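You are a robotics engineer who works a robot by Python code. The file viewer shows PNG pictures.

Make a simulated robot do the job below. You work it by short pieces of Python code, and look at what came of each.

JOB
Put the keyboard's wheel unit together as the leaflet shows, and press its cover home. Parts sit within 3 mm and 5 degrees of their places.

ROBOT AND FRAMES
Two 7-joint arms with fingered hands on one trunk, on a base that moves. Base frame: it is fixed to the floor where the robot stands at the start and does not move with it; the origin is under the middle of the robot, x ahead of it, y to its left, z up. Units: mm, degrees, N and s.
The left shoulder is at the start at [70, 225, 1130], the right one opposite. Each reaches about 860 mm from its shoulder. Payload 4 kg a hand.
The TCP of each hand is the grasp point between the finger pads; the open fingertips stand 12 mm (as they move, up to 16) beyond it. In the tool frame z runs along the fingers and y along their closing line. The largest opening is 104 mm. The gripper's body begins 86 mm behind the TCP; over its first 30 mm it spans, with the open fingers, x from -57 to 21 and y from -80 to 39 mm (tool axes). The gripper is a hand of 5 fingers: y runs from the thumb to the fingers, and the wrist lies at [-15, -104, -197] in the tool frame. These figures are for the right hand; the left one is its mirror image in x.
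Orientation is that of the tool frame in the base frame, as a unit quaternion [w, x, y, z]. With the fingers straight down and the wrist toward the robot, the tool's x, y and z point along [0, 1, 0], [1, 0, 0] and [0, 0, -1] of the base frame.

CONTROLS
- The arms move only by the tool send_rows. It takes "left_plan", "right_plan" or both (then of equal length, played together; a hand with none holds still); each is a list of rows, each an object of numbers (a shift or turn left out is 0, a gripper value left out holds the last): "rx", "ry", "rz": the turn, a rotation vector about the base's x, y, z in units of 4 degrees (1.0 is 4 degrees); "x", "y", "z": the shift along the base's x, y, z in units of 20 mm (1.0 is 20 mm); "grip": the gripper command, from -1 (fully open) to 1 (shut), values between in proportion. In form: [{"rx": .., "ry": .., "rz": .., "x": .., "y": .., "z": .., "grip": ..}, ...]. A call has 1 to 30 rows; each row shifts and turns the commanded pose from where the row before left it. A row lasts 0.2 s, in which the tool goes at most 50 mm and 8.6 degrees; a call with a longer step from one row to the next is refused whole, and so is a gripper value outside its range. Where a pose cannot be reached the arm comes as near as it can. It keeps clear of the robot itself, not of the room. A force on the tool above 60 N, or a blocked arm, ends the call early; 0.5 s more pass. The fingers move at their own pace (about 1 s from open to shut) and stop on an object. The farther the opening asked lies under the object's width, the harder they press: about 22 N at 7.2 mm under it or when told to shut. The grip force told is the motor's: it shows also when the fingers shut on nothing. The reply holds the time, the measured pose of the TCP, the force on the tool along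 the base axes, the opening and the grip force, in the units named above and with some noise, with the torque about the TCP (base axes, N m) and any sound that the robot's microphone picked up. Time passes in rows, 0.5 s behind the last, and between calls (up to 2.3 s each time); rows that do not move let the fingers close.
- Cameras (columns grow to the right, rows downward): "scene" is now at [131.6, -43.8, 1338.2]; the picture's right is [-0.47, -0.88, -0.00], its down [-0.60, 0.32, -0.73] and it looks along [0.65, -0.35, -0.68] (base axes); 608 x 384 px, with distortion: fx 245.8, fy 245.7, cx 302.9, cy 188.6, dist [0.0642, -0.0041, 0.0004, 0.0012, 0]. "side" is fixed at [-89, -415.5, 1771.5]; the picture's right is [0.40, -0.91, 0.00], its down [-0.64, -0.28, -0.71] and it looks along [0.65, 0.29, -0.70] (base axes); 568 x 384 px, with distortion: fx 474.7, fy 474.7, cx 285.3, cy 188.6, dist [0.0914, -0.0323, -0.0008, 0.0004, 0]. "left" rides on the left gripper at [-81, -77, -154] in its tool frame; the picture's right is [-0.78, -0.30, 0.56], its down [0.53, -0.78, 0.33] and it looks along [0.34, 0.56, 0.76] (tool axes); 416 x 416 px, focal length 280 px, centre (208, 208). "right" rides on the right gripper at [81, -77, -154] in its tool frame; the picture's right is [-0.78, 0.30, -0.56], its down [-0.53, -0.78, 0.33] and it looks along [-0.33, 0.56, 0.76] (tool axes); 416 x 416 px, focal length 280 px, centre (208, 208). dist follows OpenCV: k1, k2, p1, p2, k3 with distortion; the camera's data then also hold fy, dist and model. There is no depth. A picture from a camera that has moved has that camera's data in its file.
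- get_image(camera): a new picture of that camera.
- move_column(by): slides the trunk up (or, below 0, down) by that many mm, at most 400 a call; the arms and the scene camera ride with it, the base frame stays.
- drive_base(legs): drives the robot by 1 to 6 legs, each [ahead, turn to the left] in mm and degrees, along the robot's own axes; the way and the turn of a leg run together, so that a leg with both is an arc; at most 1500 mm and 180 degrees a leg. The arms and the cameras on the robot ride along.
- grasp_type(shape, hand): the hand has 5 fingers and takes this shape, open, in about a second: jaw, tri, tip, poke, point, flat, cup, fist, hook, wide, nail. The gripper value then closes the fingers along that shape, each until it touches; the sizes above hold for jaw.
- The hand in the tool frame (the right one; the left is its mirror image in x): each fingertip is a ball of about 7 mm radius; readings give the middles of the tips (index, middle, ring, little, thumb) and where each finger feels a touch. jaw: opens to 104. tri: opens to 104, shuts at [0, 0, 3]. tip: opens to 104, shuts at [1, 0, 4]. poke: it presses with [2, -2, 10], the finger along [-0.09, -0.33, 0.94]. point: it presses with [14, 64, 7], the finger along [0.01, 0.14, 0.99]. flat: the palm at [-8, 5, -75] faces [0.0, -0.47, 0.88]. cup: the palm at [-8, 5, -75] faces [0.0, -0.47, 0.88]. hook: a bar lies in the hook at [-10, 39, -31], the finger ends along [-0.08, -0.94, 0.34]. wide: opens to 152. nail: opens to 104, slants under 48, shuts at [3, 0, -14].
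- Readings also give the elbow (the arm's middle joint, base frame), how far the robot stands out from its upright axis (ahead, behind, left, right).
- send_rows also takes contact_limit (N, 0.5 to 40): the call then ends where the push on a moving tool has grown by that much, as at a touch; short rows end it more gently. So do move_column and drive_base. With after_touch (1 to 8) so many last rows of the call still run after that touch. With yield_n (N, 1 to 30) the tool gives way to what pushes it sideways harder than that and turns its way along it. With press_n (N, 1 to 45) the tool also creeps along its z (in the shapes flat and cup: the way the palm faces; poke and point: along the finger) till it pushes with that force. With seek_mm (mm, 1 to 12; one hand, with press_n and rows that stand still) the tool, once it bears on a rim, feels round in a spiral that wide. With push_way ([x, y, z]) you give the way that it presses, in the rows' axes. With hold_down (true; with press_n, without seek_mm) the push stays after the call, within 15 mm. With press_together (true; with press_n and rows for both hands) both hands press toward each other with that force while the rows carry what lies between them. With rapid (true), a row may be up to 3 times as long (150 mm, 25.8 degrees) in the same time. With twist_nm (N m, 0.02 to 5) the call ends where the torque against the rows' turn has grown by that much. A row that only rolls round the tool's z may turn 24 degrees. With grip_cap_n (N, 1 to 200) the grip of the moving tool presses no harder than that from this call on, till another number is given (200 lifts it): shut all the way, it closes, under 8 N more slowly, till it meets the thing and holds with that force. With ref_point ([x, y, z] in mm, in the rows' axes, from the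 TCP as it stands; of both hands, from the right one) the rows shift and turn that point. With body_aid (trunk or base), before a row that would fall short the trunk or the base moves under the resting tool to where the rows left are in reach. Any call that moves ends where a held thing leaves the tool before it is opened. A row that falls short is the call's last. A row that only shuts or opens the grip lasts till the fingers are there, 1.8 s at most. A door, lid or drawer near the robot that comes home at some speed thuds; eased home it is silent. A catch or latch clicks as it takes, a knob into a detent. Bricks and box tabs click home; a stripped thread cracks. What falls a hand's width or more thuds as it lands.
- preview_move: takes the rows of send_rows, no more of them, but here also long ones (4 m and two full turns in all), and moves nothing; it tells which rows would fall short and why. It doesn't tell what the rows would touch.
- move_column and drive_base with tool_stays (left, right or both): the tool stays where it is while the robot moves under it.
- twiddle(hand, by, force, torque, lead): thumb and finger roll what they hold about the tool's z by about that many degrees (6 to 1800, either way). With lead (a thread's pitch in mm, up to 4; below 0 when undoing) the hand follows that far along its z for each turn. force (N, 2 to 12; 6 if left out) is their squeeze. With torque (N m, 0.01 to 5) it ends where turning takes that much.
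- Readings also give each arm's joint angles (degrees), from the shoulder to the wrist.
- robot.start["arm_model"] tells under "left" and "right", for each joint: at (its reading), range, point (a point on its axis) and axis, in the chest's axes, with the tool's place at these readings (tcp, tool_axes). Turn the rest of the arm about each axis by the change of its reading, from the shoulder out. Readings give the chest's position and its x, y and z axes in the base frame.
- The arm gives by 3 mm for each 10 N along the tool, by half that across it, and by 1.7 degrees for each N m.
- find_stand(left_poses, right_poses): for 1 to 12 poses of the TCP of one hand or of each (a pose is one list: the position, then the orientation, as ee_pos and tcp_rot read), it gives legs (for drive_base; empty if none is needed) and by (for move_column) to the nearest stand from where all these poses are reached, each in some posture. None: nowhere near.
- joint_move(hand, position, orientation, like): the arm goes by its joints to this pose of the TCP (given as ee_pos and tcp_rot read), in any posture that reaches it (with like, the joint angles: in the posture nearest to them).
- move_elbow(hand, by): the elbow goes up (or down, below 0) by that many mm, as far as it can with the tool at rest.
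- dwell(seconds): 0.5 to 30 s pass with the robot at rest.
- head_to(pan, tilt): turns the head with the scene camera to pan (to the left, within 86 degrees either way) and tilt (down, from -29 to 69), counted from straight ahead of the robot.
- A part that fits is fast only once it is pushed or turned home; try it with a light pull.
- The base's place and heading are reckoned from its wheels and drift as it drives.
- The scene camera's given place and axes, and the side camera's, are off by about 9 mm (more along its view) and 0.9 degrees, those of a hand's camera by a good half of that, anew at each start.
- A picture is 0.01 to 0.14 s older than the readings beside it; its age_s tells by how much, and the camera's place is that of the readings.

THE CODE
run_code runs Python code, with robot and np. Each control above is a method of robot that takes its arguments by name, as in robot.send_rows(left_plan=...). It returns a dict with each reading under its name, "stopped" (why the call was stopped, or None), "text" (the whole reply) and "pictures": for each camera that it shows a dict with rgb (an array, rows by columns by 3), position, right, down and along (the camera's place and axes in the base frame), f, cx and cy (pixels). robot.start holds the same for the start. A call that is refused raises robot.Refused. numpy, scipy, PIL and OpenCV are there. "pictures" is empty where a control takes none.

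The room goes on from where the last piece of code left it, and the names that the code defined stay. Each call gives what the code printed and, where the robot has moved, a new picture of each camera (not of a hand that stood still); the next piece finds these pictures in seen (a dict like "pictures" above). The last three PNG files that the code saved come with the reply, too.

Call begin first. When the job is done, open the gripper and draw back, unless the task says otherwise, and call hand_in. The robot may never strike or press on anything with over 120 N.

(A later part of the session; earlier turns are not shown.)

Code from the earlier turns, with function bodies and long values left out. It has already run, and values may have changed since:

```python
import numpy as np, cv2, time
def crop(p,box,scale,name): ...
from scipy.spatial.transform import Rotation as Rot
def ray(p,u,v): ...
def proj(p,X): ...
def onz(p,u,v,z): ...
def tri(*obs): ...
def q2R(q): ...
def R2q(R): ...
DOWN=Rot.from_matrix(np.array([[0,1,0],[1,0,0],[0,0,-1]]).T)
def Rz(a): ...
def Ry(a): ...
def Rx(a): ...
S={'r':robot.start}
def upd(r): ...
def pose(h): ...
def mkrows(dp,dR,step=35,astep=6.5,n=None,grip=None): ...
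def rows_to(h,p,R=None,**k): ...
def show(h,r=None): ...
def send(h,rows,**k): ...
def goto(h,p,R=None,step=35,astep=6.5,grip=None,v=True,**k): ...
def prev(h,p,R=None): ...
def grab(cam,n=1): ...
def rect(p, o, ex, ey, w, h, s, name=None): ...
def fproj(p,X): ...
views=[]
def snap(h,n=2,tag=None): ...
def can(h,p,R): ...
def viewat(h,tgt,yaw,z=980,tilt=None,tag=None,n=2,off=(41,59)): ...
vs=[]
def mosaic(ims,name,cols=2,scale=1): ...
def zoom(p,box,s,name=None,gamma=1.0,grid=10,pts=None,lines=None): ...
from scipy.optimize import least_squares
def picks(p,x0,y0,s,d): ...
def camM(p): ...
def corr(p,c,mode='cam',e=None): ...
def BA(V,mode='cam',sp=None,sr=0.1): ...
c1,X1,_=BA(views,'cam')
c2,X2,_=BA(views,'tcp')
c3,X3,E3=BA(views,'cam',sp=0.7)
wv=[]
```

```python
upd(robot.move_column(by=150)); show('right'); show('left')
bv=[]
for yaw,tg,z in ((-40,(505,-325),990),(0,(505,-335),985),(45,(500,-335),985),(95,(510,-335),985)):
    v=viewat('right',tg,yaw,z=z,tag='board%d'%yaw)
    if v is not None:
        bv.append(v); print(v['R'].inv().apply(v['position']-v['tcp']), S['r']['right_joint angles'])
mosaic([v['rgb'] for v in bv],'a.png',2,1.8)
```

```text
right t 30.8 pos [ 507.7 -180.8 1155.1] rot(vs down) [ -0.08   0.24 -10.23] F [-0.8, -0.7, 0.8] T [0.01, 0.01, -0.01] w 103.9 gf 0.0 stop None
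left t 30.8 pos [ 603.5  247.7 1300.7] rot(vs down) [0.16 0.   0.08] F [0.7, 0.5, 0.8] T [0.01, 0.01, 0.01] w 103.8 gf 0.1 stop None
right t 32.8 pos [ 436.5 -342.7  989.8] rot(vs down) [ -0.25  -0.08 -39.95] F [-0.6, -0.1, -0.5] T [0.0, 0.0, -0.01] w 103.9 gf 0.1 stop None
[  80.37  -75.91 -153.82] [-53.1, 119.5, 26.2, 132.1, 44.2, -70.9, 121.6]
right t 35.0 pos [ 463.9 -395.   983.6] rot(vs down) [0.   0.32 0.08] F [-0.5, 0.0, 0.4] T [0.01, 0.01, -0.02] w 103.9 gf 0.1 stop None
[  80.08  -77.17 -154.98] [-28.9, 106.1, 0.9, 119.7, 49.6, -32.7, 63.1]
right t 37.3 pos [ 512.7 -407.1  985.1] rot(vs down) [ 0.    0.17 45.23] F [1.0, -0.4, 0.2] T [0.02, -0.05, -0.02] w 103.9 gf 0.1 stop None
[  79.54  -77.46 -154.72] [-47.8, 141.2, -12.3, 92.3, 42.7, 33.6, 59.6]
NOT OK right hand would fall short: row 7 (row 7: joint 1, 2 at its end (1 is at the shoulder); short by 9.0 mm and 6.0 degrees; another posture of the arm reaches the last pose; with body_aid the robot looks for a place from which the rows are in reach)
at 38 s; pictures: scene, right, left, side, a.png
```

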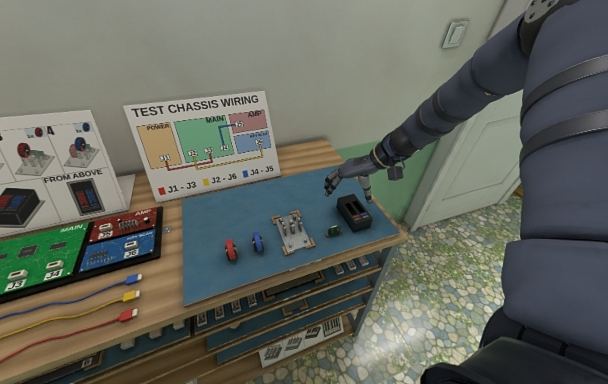

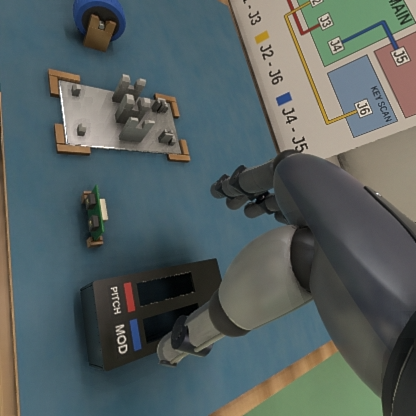

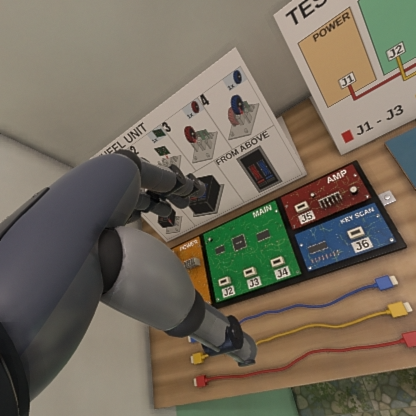

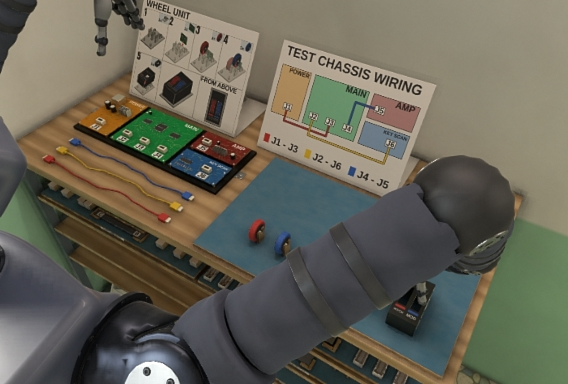

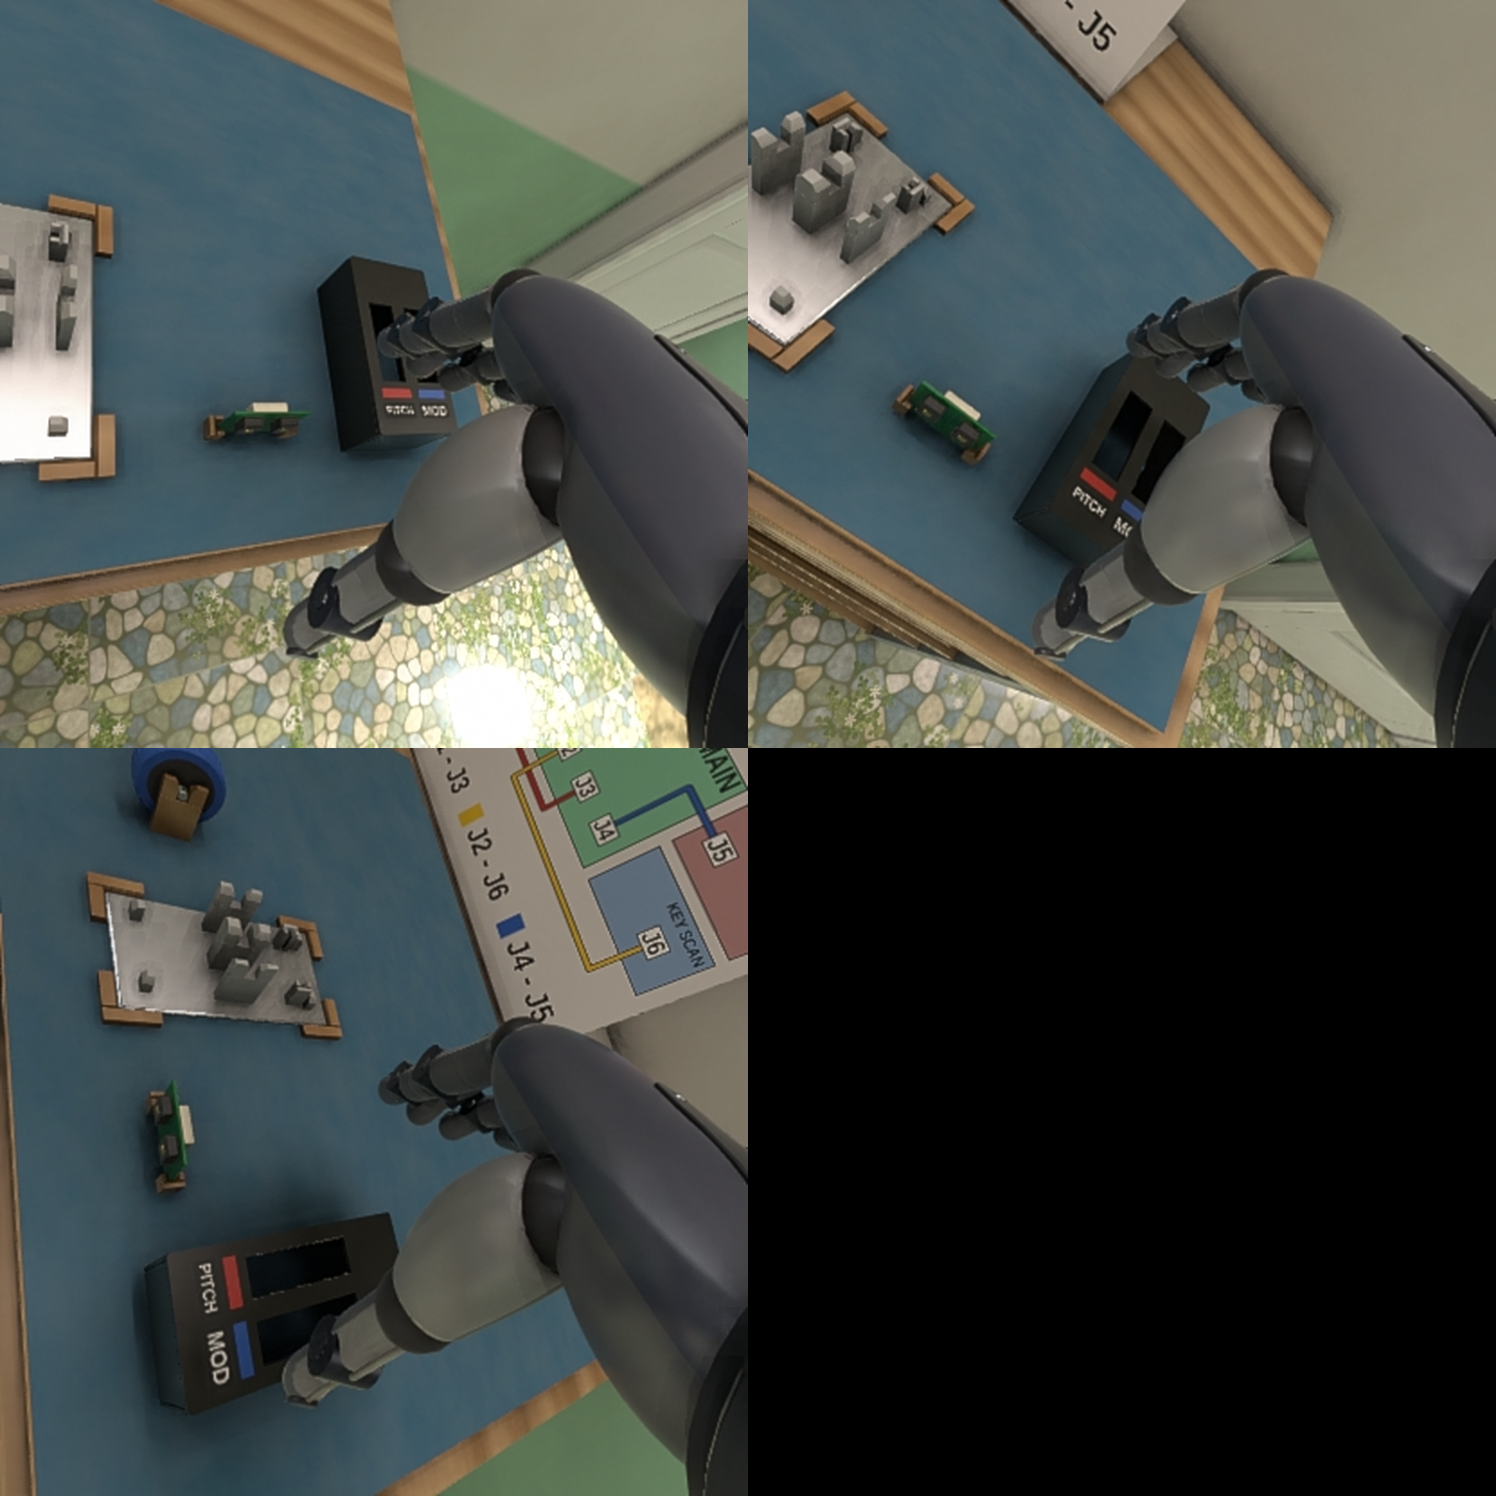

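```python
print(S['r']['right_elbow'],S['r']['right_joint angles'])
goto('right',[480,-380,1010],Rz(10)*DOWN)
print(S['r']['right_elbow'],S['r']['right_joint angles'])
r=upd(robot.move_elbow(hand='right',by=-150)); show('right')
print(S['r']['right_elbow'],S['r']['right_joint angles'])
```

```text
[272.0, -434.0, 1431.4] [-47.8, 141.2, -12.3, 92.3, 42.7, 33.6, 59.6]
right t 39.4 pos [ 479.6 -378.1 1011.9] rot(vs down) [0.16 0.   9.82] F [1.2, -0.6, 0.0] T [-0.01, 0.01, -0.03] w 103.9 gf 0.0 stop None
[177.4, -496.9, 1431.2] [-29.1, 125.1, -5.7, 117.4, 51.7, -13.5, 68.3]
right t 41.5 pos [ 480.8 -378.5 1011.9] rot(vs down) [ 0.    0.   10.14] F [-0.7, -0.6, 0.4] T [-0.03, 0.0, -0.01] w 103.9 gf 0.0 stop None
[114.7, -553.8, 1283.5] [-48.9, 95.5, 35.9, 117.6, 68.2, -43.2, 31.5]
at 42 s; pictures: scene, right, side
```

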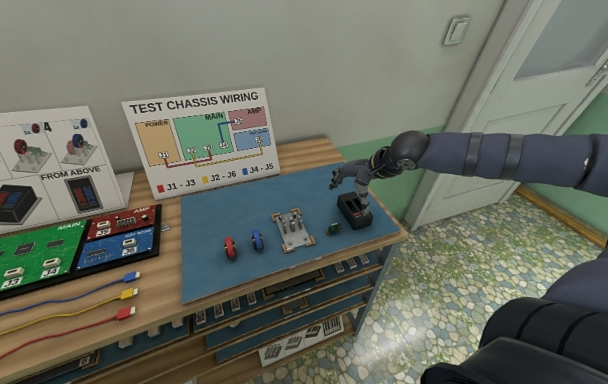

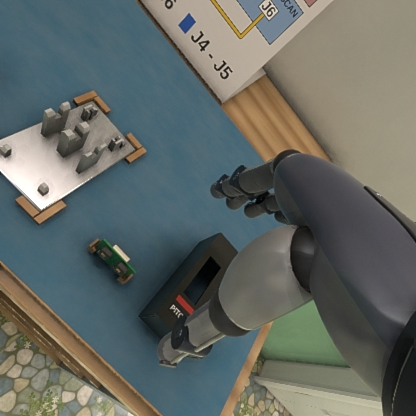

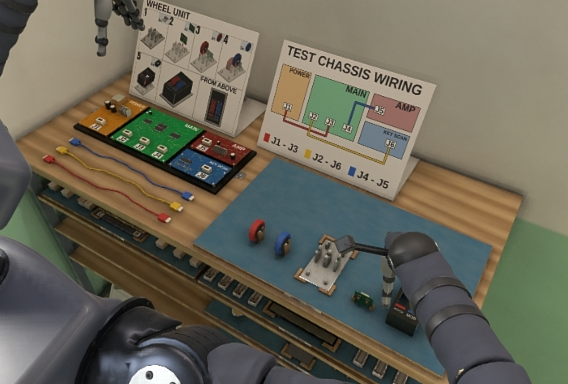

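```python
r=upd(robot.grasp_type(shape='tip',hand='right')); print(r['right_fingertips'],r['right_width'])
for g in (0,0.5,0.8):
    r=send('right',[dict(grip=g)]); print(g,r['right_fingertips'],r['right_width'])
CAMT={'right':(np.array([81,-77,-154.]),Rot.from_rotvec(np.radians([-38.55,38.53,143.55])).as_matrix())}
v0=robot.start; CAMT['left']=(np.array([-81,-77,-154.]),(q2R(v0['left_tcp_rot']).inv()*Rot.from_matrix(camM(v0['pictures']['left']))).as_matrix())
def lookpose(h,tgt,R,uv,dist):
    t,M=CAMT[h]; d=M@np.array([(uv[0]-208)/279.8,(uv[1]-208)/279.8,1]); d/=np.linalg.norm(d)
    return np.array(tgt,float)-R.apply(t+d*dist)
tv=[]
for tgt,R,uv,dist in (((500,-335,910),Rz(5)*Ry(-35)*DOWN,(130,270),240),((545,-240,910),Rz(5)*Ry(-35)*DOWN,(120,260),250)):
    p=lookpose('right',tgt,R,uv,dist); print(p)
    if p[2]>965 and can('right',p,R):
        goto('right',p,R); tv.append(snap('right',2,'tilt'))
mosaic([v['rgb'] for v in tv],'a.png',2,1.8)
```

```text
[[0.6, 58.3, 2.1], [-8.6, -3.8, -46.4], [-25.1, -7.7, -53.1], [-36.6, -9.0, -57.5], [0.0, -58.7, 1.7]] 103.7
0 [[-0.7, 32.6, 4.5], [-9.0, -4.1, -47.4], [-25.4, -7.1, -55.0], [-36.5, -8.0, -61.7], [0.8, -34.4, 3.1]] 51.9
0.5 [[-0.3, 18.6, 4.3], [-9.4, -3.8, -48.1], [-25.2, -7.4, -55.9], [-35.2, -8.1, -62.5], [0.4, -19.9, 2.7]] 22.9
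0.8 [[0.8, 8.8, 2.8], [-9.4, -3.8, -48.1], [-25.2, -7.4, -55.9], [-36.0, -8.6, -63.1], [-0.2, -8.3, 2.7]] 10.3
[ 469.67 -365.51  972.26]
right t 47.9 pos [ 470.1 -365.4  972.7] rot(vs down) [  1.4  -35.18   4.78] F [0.4, 0.7, 0.4] T [-0.03, 0.0, 0.0] w 8.4 gf 0.0 stop None
[ 504.01 -280.43  977.07]
right t 49.6 pos [ 503.3 -281.4  977.6] rot(vs down) [  1.32 -34.9    4.77] F [-1.2, 0.2, -0.2] T [0.0, -0.04, 0.02] w 8.4 gf 0.1 stop None
at 50 s; pictures: scene, right, side, a.png
```

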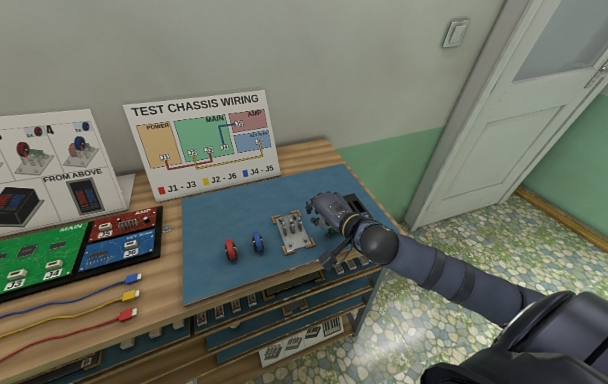

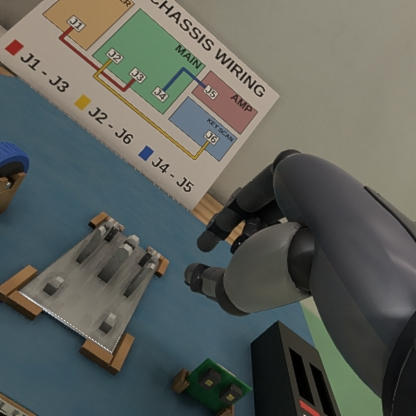

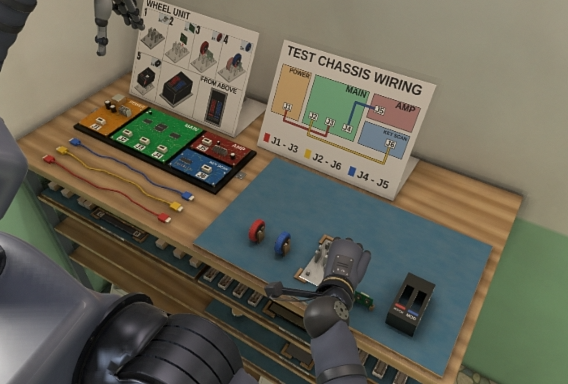

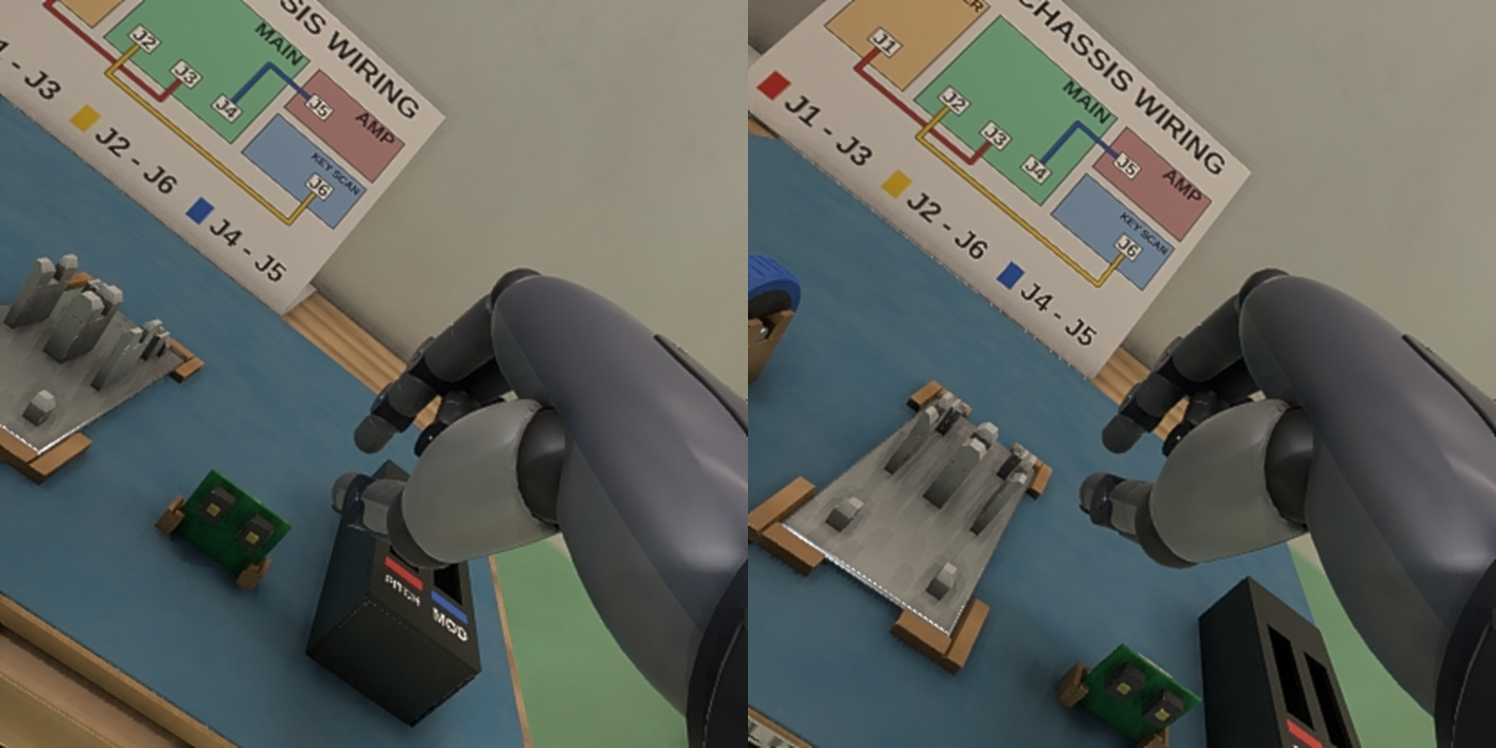

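```python
print(S['r']['right_fingertips'],S['r']['right_width'])
goto('right',pose('right')[0]+[0,0,25])
tv2=[]
for tgt,R,uv,dist in (((560,-240,910),Rz(85)*Ry(-30)*DOWN,(130,260),245),((500,-335,910),Rz(85)*Ry(-25)*DOWN,(120,250),250),((545,-130,925),Rz(85)*Ry(-30)*DOWN,(120,260),255)):
    p=lookpose('right',tgt,R,uv,dist); print(p)
    if p[2]>965 and can('right',p,R):
        goto('right',p,R); tv2.append(snap('right',2,'tilt')); print(S['r']['right_joint angles'],S['r']['right_elbow'])
if tv2: mosaic([v['rgb'] for v in tv2],'a.png',2,1.8)
```

```text
[[1.6, 11.4, 3.7], [-8.3, -3.1, -47.5], [-23.9, -6.9, -56.1], [-36.9, -7.6, -62.1], [0.8, -13.2, 2.5]] 8.4
right t 50.6 pos [ 503.4 -280.  1001.4] rot(vs down) [  1.4  -35.18   4.78] F [0.3, 0.5, 0.0] T [0.0, 0.05, 0.03] w 8.4 gf 0.0 stop None
[ 587.46 -278.76  973.67]
right t 54.2 pos [ 587.1 -280.1  975. ] rot(vs down) [ 22.28 -23.72  83.19] F [-0.5, 0.4, -1.2] T [-0.03, 0.01, 0.04] w 8.4 gf 0.1 stop None
[81.8, 45.9, -115.9, 48.7, -1.3, 75.8, 66.2] [310.3, -450.8, 1230.8]
[ 537.55 -376.1   979.4 ]
right t 56.1 pos [ 538.  -376.7  978.2] rot(vs down) [ 18.62 -20.41  83.35] F [-0.1, -0.6, -0.3] T [-0.01, 0.02, -0.02] w 8.4 gf 0.1 stop None
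[88.6, 56.6, -123.9, 52.6, -4.3, 80.9, 63.5] [265.5, -489.6, 1249.0]
[ 577.02 -174.94  998.99]
right t 58.3 pos [ 577.1 -171.9  997.9] rot(vs down) [ 22.12 -24.45  83.25] F [0.2, -1.3, 0.4] T [0.01, 0.01, 0.02] w 8.4 gf 0.1 stop None
[89.7, 45.5, -119.8, 70.4, 0.7, 56.3, 70.1] [313.7, -446.4, 1259.4]
at 59 s; pictures: scene, right, side, a.png
```

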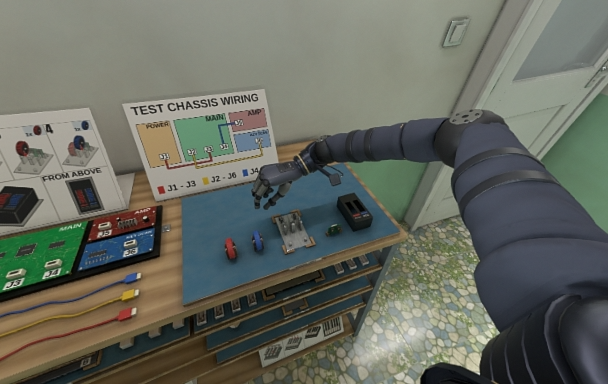

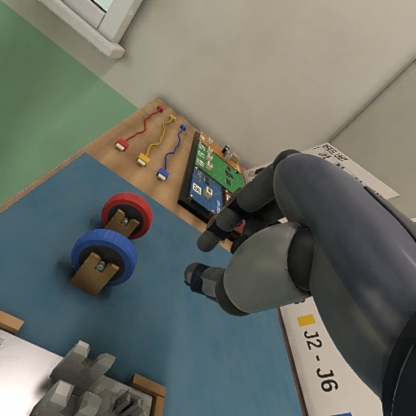

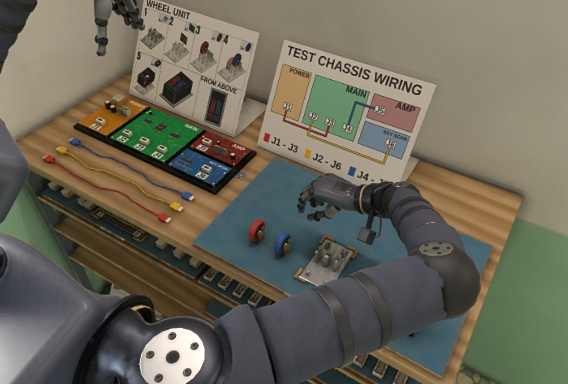

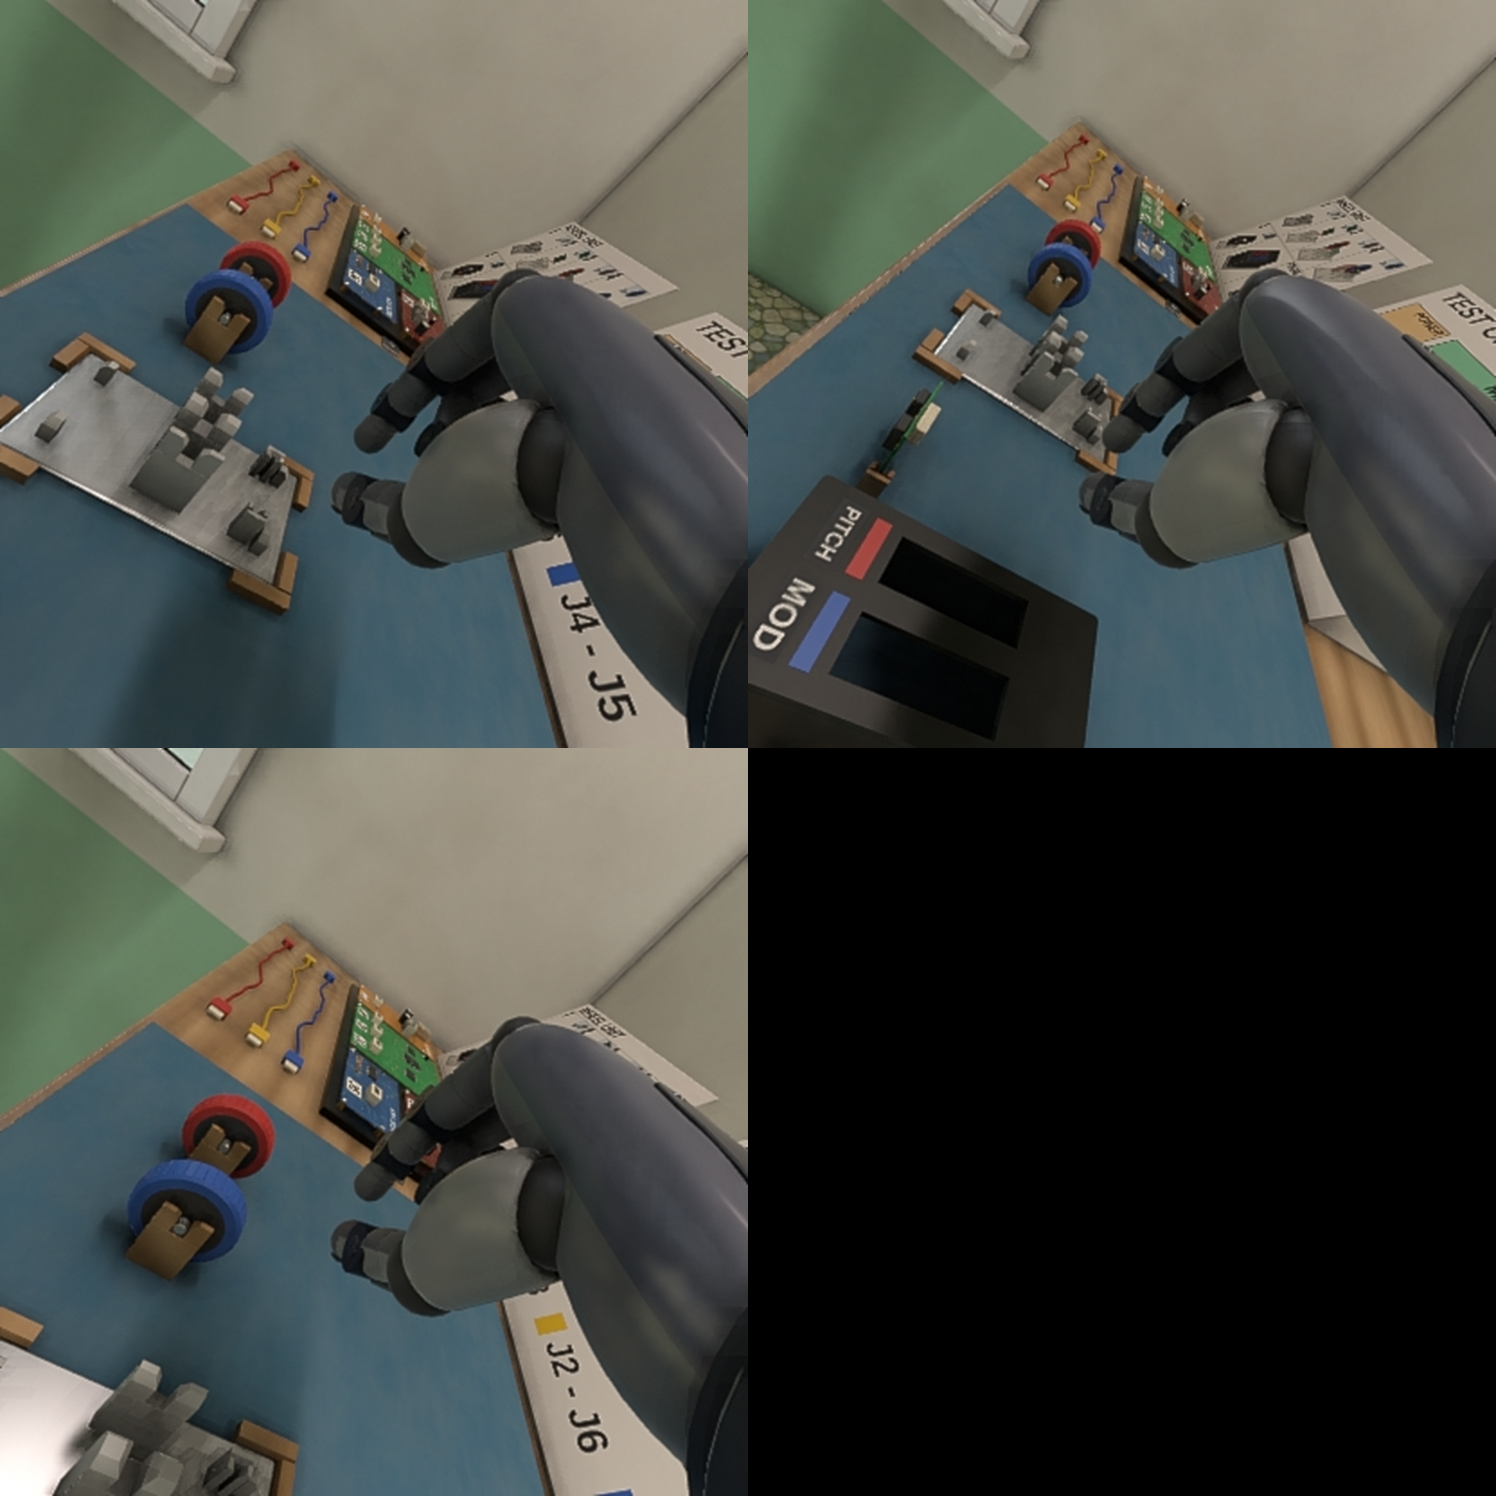

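```python
from scipy.ndimage import map_coordinates, gaussian_filter1d
def basecam(p,c,e=None):
    # camera from TCP reading + mount correction c + per view error e (about the TCP)
    t,M0=CAMT[p['hand']]; Rm=p['R'].as_matrix()
    tt=t+M0@c[:3]; MM=M0@Rot.from_rotvec(np.radians(c[3:6])).as_matrix()
    tcp=p['tcp']
    if e is not None:
        Rm=Rot.from_rotvec(np.radians(e[3:6])).as_matrix()@Rm; tcp=tcp+e[:3]
    q=dict(p); q['position']=tcp+Rm@tt; q['right'],q['down'],q['along']=(Rm@MM).T
    q['tcp_true']=tcp; q['R_true']=Rot.from_matrix(Rm)
    return q
def jigsegs(J):
    cx,cy,yaw,z,a,b,l,w=J; Rm=Rz(yaw).as_matrix(); segs=[]
    for su in (1,-1):
        for sv in (1,-1):
            for A,B,nout in (((a,b),(a-l,b),(0,1)),((a,b),(a,b-l),(1,0)),((a-l,b),(a-l,b-w),(-1,0)),((a,b-l),(a-w,b-l),(0,-1))):
                f=lambda q:Rm@np.array([su*q[0],sv*q[1],0])
                o=np.array([cx,cy,z]); segs.append((o+f(A),o+f(B),f(nout)))
    return segs
def edge_meas(p,segs,chan,rng=3.0,test=None,margin=1.5,spacing=1.5,minstr=8):
    # returns list (seg index, t, u, v, nu, nv)
    out=[]; s=np.arange(-rng-2,rng+2.01,0.1); H,W=chan.shape
    for i,(A,B,no) in enumerate(segs):
        a,b,c=fproj(p,[A,B,(A+B)/2+no])
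        if min((A-p['position'])@p['along'],(B-p['position'])@p['along'])<30: continue
        L=np.linalg.norm(b-a)
        if L<2*margin+0.5: continue
        d=(b-a)/L; n=np.array([-d[1],d[0]])
        if n@(c-fproj(p,(A+B)/2)[0])<0: n=-n
        k=max(1,int((L-2*margin)/spacing)+1)
        for t in (np.linspace(margin/L,1-margin/L,k) if k>1 else [0.5]):
            m=fproj(p,A+(B-A)*t)[0]
            if not(rng+2<m[0]<W-rng-2 and rng+2<m[1]<H-rng-2): continue
            prof=np.mean([map_coordinates(chan,[m[1]+s*n[1]+o*d[1]-.5,m[0]+s*n[0]+o*d[0]-.5],order=1) for o in (-.7,0,.7)],0)
            g=-gaussian_filter1d(prof,5,order=1)*10
            g[np.abs(s)>rng]=-1e9; j=np.argmax(g)
            if g[j]<minstr or abs(s[j])>rng-0.15: continue
            x=m+s[j]*n
            if test is not None:
                ci=p['rgb'][int(np.clip(x[1]-1.8*n[1],0,H-1)),int(np.clip(x[0]-1.8*n[0],0,W-1))].astype(float); co=p['rgb'][int(np.clip(x[1]+3.5*n[1],0,H-1)),int(np.clip(x[0]+3.5*n[0],0,W-1))].astype(float)
                if not test(ci,co): continue
            out.append((i,t,x[0],x[1],n[0],n[1]))
    return np.array(out).reshape(-1,6)
def edge_res(p,segs,E):
    if len(E)==0: return np.zeros(0)
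    A=np.array([s[0] for s in segs])[E[:,0].astype(int)];B=np.array([s[1] for s in segs])[E[:,0].astype(int)]
    uv=fproj(p,A+(B-A)*E[:,1:2]); return ((uv-E[:,2:4])*E[:,4:6]).sum(1)
jtest=lambda ci,co: ci[0]>1.3*ci[2] and ci[0]>70 and ci[1]>0.55*ci[0] and (co[2]>1.12*co[0] or (co[0]>1.15*co[2] and co[0]<ci[0]*.8))
def jig_edges(q,J,rng): return edge_meas(q,jigsegs(J),q['rgb'][...,0].astype(float),rng,jtest)
J=np.array([539.5,-239.8,-7.84,896.,70.2,44.3,28,8]); CR=np.zeros(6)
def fitview(v,c,J,rngs=(5,3,2),sp=1.0,sr=0.2):
    e=np.zeros(6)
    for rng in rngs:
        E=jig_edges(basecam(v,c,e),J,rng); segs=jigsegs(J)
        f=lambda e:np.r_[edge_res(basecam(v,c,e),segs,E)/0.5,e/np.array([sp]*3+[sr]*3)]
        s=least_squares(f,e,loss='soft_l1',f_scale=1); e=s.x
    return e,E
for i,v in enumerate(views):
    v['e'],v['E']=fitview(v,CR,J,sp=3,sr=.4)
    r=edge_res(basecam(v,CR,v['e']),jigsegs(J),v['E'])
    print(i,v['tag'],len(v['E']),v['e'],np.round(np.median(np.abs(r)),2) if len(r) else None)
```

```text
0 None 152 [-1.49 -1.45 -1.27  0.07 -0.32  0.11] 0.09
1 frame-40 168 [-1.53 -1.18 -1.65 -0.08 -0.46 -0.13] 0.1
2 frame0 174 [-1.83 -0.76 -0.01  0.06 -0.29  0.13] 0.09
3 frame45 183 [-0.28 -1.6   0.83  0.21 -0.2   0.1 ] 0.1
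4 frame90 185 [ 1.35  0.1  -0.09  0.19 -0.   -0.06] 0.09
5 wheel70 109 [ 0.97 -2.14 -0.75  0.27 -0.1  -0.2 ] 0.1
6 wheel30 126 [-0.88 -2.16 -0.8   0.15 -0.35 -0.1 ] 0.08
7 wheel-10 106 [-2.55 -2.38 -0.55  0.2  -0.32  0.09] 0.1
8 board-40 107 [-2.27 -0.01 -0.73 -0.09 -0.05  0.03] 0.1
9 board0 121 [-1.56 -0.6   0.56  0.13 -0.22  0.03] 0.09
10 board45 139 [ 0.08 -0.57  1.51  0.13 -0.13 -0.03] 0.1
11 tilt 73 [-2.94 -1.57 -1.36  0.09 -0.04  0.02] 0.09
12 tilt 160 [-2.6  -0.58 -2.18  0.27 -0.5   0.05] 0.09
13 tilt 132 [ 1.58 -1.54 -2.3   0.29  0.07  0.  ] 0.1
14 tilt 69 [ 1.16 -0.43 -1.03  0.17  0.03 -0.04] 0.06
15 tilt 22 [ 1.37 -0.17 -2.96  0.04 -0.02 -0.03] 0.09
at 59 s; pictures: none, as the robot has not moved
```

```python
def globalBA(V,c,J,sp=0.7,sr=0.15):
    def f(x):
        c=x[:6];J=x[6:14];E=x[14:].reshape(-1,6);segs=jigsegs(J)
        r=[edge_res(basecam(v,c,E[i]),segs,v['E'])/0.4 for i,v in enumerate(V)]
        return np.concatenate(r+[c/np.array([3,3,3,.4,.4,.4]),(E/np.array([sp]*3+[sr]*3)).ravel()])
    s=least_squares(f,np.r_[c,J,np.concatenate([v['e'] for v in V])],loss='soft_l1',f_scale=1,x_scale='jac')
    cov=np.linalg.inv(s.jac.T@s.jac); sd=np.sqrt(np.diag(cov))
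    print('c',s.x[:6],sd[:6]);print('J',s.x[6:14],sd[6:14])
    for i,v in enumerate(V): v['e']=s.x[14+6*i:20+6*i]
    return s.x[:6],s.x[6:14]
CR,J=globalBA(views,CR,J)
for v in views: v['E']=jig_edges(basecam(v,CR,v['e']),J,1.5)
CR,J=globalBA(views,CR,J)
for i,v in enumerate(views):
    v['cam']=basecam(v,CR,v['e'])
    cm=corr(v,CR); 
    print(i,v['tag'],len(v['E']),v['e'],'| cam reading err',v['cam']['position']-cm['position'],np.degrees(Rot.from_matrix(camM(v['cam'])@camM(cm).T).as_rotvec()))
```

```text
c [ 2.61  2.06 -3.31  0.23  0.1   0.17] [0.68 0.52 0.84 0.08 0.07 0.09]
J [ 540.1  -240.44   -7.87  898.41   70.67   44.68   28.22 -152.4 ] [  0.33   0.34   0.12   0.84   0.2    0.12   0.08 124.43]
c [ 2.39  2.13 -3.86  0.24  0.16  0.21] [0.7  0.54 0.79 0.09 0.08 0.09]
J [   540.08   -240.41     -7.91    898.41     70.8      44.73     23.72 606701.55] [      0.34       0.34       0.12       0.84       0.19       0.12      21.74 3620986.37]
0 None 127 [ 0.03 -0.44 -0.26  0.    0.06  0.14] | cam reading err [0.51 1.18 0.03] [-0.04 -0.05 -0.07]
1 frame-40 138 [ 1.12 -0.65 -1.12 -0.05 -0.13 -0.14] | cam reading err [ 0.87 -0.26 -0.89] [-0.01 -0.07  0.01]
2 frame0 147 [-0.06  0.62  0.62  0.05  0.11  0.17] | cam reading err [ 0.06  0.08 -0.04] [ 0.06 -0.05  0.08]
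3 frame45 152 [-0.34 -0.15  1.12  0.11 -0.04  0.11] | cam reading err [0.25 1.51 0.57] [ 0.04 -0.08  0.14]
4 frame90 151 [ 0.04  0.64  0.37 -0.01 -0.06 -0.05] | cam reading err [0.41 0.33 0.09] [-0.22  0.12  0.05]
5 wheel70 85 [ 0.45 -0.17  0.17 -0.   -0.02 -0.18] | cam reading err [-0.52  1.12 -0.11] [-0.06  0.03  0.04]
6 wheel30 101 [ 0.13  0.34  0.08 -0.01 -0.01 -0.08] | cam reading err [-0.75  0.21  0.97] [0.1  0.05 0.08]
7 wheel-10 93 [-0.25 -0.22 -0.28  0.02 -0.03  0.11] | cam reading err [0.98 0.56 0.19] [-0.04 -0.02 -0.02]
8 board-40 95 [-0.19  0.08 -0.23 -0.41  0.09  0.03] | cam reading err [-0.45  2.37 -0.84] [-0.28 -0.03 -0.04]
9 board0 106 [-0.24 -0.15  0.35  0.12 -0.04  0.06] | cam reading err [-0.26  0.36 -0.52] [ 0.03 -0.09  0.06]
10 board45 123 [-0.23  0.08  1.26  0.02  0.01  0.01] | cam reading err [-0.91  1.38  0.56] [-0.02  0.1   0.06]
11 tilt 66 [-0.01 -0.62 -0.35  0.01  0.14 -0.03] | cam reading err [ 0.61 -1.11  1.61] [0.03 0.11 0.21]
12 tilt 131 [ 0.14  1.16 -0.08  0.09 -0.07 -0.02] | cam reading err [ 0.52  0.29 -0.41] [-0.04 -0.02 -0.02]
13 tilt 107 [ 0.33  0.15 -0.65 -0.01 -0.04 -0.04] | cam reading err [ 0.7   1.04 -0.01] [-0.09 -0.03  0.01]
14 tilt 70 [-0.2   0.38  0.02 -0.03  0.02  0.03] | cam reading err [0.58 0.66 1.26] [ 0.01 -0.02  0.08]
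15 tilt 52 [-0.18 -0.65 -0.45 -0.02  0.04 -0.05] | cam reading err [0.49 0.66 1.09] [-0.02  0.03  0.02]
at 59 s; pictures: none, as the robot has not moved
```

```python
def globalBA(V,c,J,sp=0.6,sr=0.12):
    def f(x):
        c=x[:6];J=np.r_[x[6:13],8];E=x[13:].reshape(-1,6);segs=jigsegs(J)
        r=[edge_res(basecam(v,c,E[i]),segs,v['E'])/0.4 for i,v in enumerate(V)]
        return np.concatenate(r+[c/np.array([3,3,3,.4,.4,.4]),(E/np.array([sp]*3+[sr]*3)).ravel()])
    s=least_squares(f,np.r_[c,J[:7],np.concatenate([v['e'] for v in V])],loss='soft_l1',f_scale=1,x_scale='jac')
    cov=np.linalg.inv(s.jac.T@s.jac); sd=np.sqrt(np.diag(cov))
    print('c',s.x[:6],sd[:6]);print('J',s.x[6:13],sd[6:13])
    for i,v in enumerate(V): v['e']=s.x[13+6*i:19+6*i]
    return s.x[:6],np.r_[s.x[6:13],8]
J[6]=28.2;J[7]=8
for _ in range(2):
    for v in views: v['E']=jig_edges(basecam(v,CR,v['e']),J,1.5)
    CR,J=globalBA(views,CR,J)
for v in views: v['cam']=basecam(v,CR,v['e'])
def loc(X): return Rz(-J[2]).apply(np.array(X,float)-[J[0],J[1],0])
def glob(x): return Rz(J[2]).apply(np.array(x,float))+[J[0],J[1],0]
def triname(k):
    o=[(v['cam'],*v['obs'][k]) for v in views if k in v.get('obs',{})]
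    return tri(*o)
for k in X1:
    X,r=triname(k); print(k,loc(X),r)
# fingertip check
v=views[2]; q=v['cam']
zoom(q,(150,160,280,380),5,'a.png',0.7,pts=q['tcp_true']+q['R_true'].apply(v['tips']))
zoom(tv2[0]['cam'],(0,180,190,350),7,'b.png',0.7);
zoom(tv[0]['cam'],(70,240,180,340),11,'c.png',0.6);
```

```text
c [ 2.66  2.12 -3.57  0.25  0.11  0.2 ] [0.62 0.46 0.68 0.08 0.07 0.08]
J [ 540.07 -240.39   -7.87  898.51   70.71   44.7    28.24] [0.3  0.3  0.11 0.74 0.17 0.11 0.07]
c [ 2.67  2.09 -3.58  0.25  0.1   0.2 ] [0.62 0.46 0.68 0.08 0.07 0.08]
J [ 540.06 -240.39   -7.88  898.55   70.71   44.7    28.23] [0.3  0.3  0.11 0.74 0.17 0.11 0.07]
Lb [  8.85  24.73 933.35] [0.1, 0.29, 0.1, 0.15, 0.47]
Lf [ -8.85  24.46 933.55] [0.32, 0.27, 0.36, 0.23]
Mb [  8.21   0.15 934.52] [0.11, 0.57, 0.14, 0.32, 0.59]
Mf [ -8.96   0.08 933.96] [0.08, 0.19, 0.22, 0.21, 0.22]
Rb [  9.03 -24.59 933.45] [0.17, 0.19, 0.11, 0.27]
Rf [ -8.99 -24.39 933.8 ] [0.48, 0.53, 0.45, 0.05, 0.54]
gL [-47.99  21.6  908.99] [0.48, 0.31, 0.09, 0.6, 0.41]
gR [-47.91 -21.22 908.68] [0.33, 0.14, 0.09, 0.07, 0.18]
jBL [ 70.98  44.74 898.43] [0.02, 0.17, 0.25, 0.11, 0.21]
jBLe [ 70.59  16.47 898.57] [0.2, 0.25, 0.31, 0.43, 0.44]
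jBLs [ 42.88  44.75 897.95] [0.23, 0.39, 0.12, 0.25, 0.25]
jBR [ 70.55 -44.49 899.04] [0.16, 0.38, 0.1, 0.38, 0.27]
jBRe [ 70.39 -16.53 899.1 ] [0.27, 0.23, 0.14, 0.01, 0.2]
jBRs [ 42.31 -44.08 898.51] [0.36, 0.51, 0.39, 0.46, 0.31]
jFL [-70.61  44.71 898.53] [0.08, 0.1, 0.07, 0.02]
jFLe [-70.64  16.56 898.29] [0.43, 0.15, 0.18, 0.33, 0.25]
jFLs [-42.5   44.69 898.82] [0.26, 0.22, 0.1, 0.09, 0.31]
jFR [-70.89 -44.53 898.91] [0.11, 0.15, 0.2, 0.18]
jFRe [-70.53 -16.36 898.41] [0.32, 0.31, 0.22, 0.23, 0.06]
jFRs [-42.33 -44.71 898.11] [0.13, 0.25, 0.17, 0.05, 0.14]
pBL [ 61.2   35.36 896.65] [0.54, 0.27, 0.25, 0.2, 0.41]
pBR [ 61.16 -35.4  897.05] [0.49, 0.84, 0.38, 0.56, 0.37]
pFL [-61.96  35.85 895.54] [0.15, 0.36, 0.17, 0.28, 0.26]
pFR [-61.41 -35.56 896.38] [0.3, 0.29, 0.33, 0.16, 0.26]
at 59 s; pictures: a.png, b.png, c.png
```

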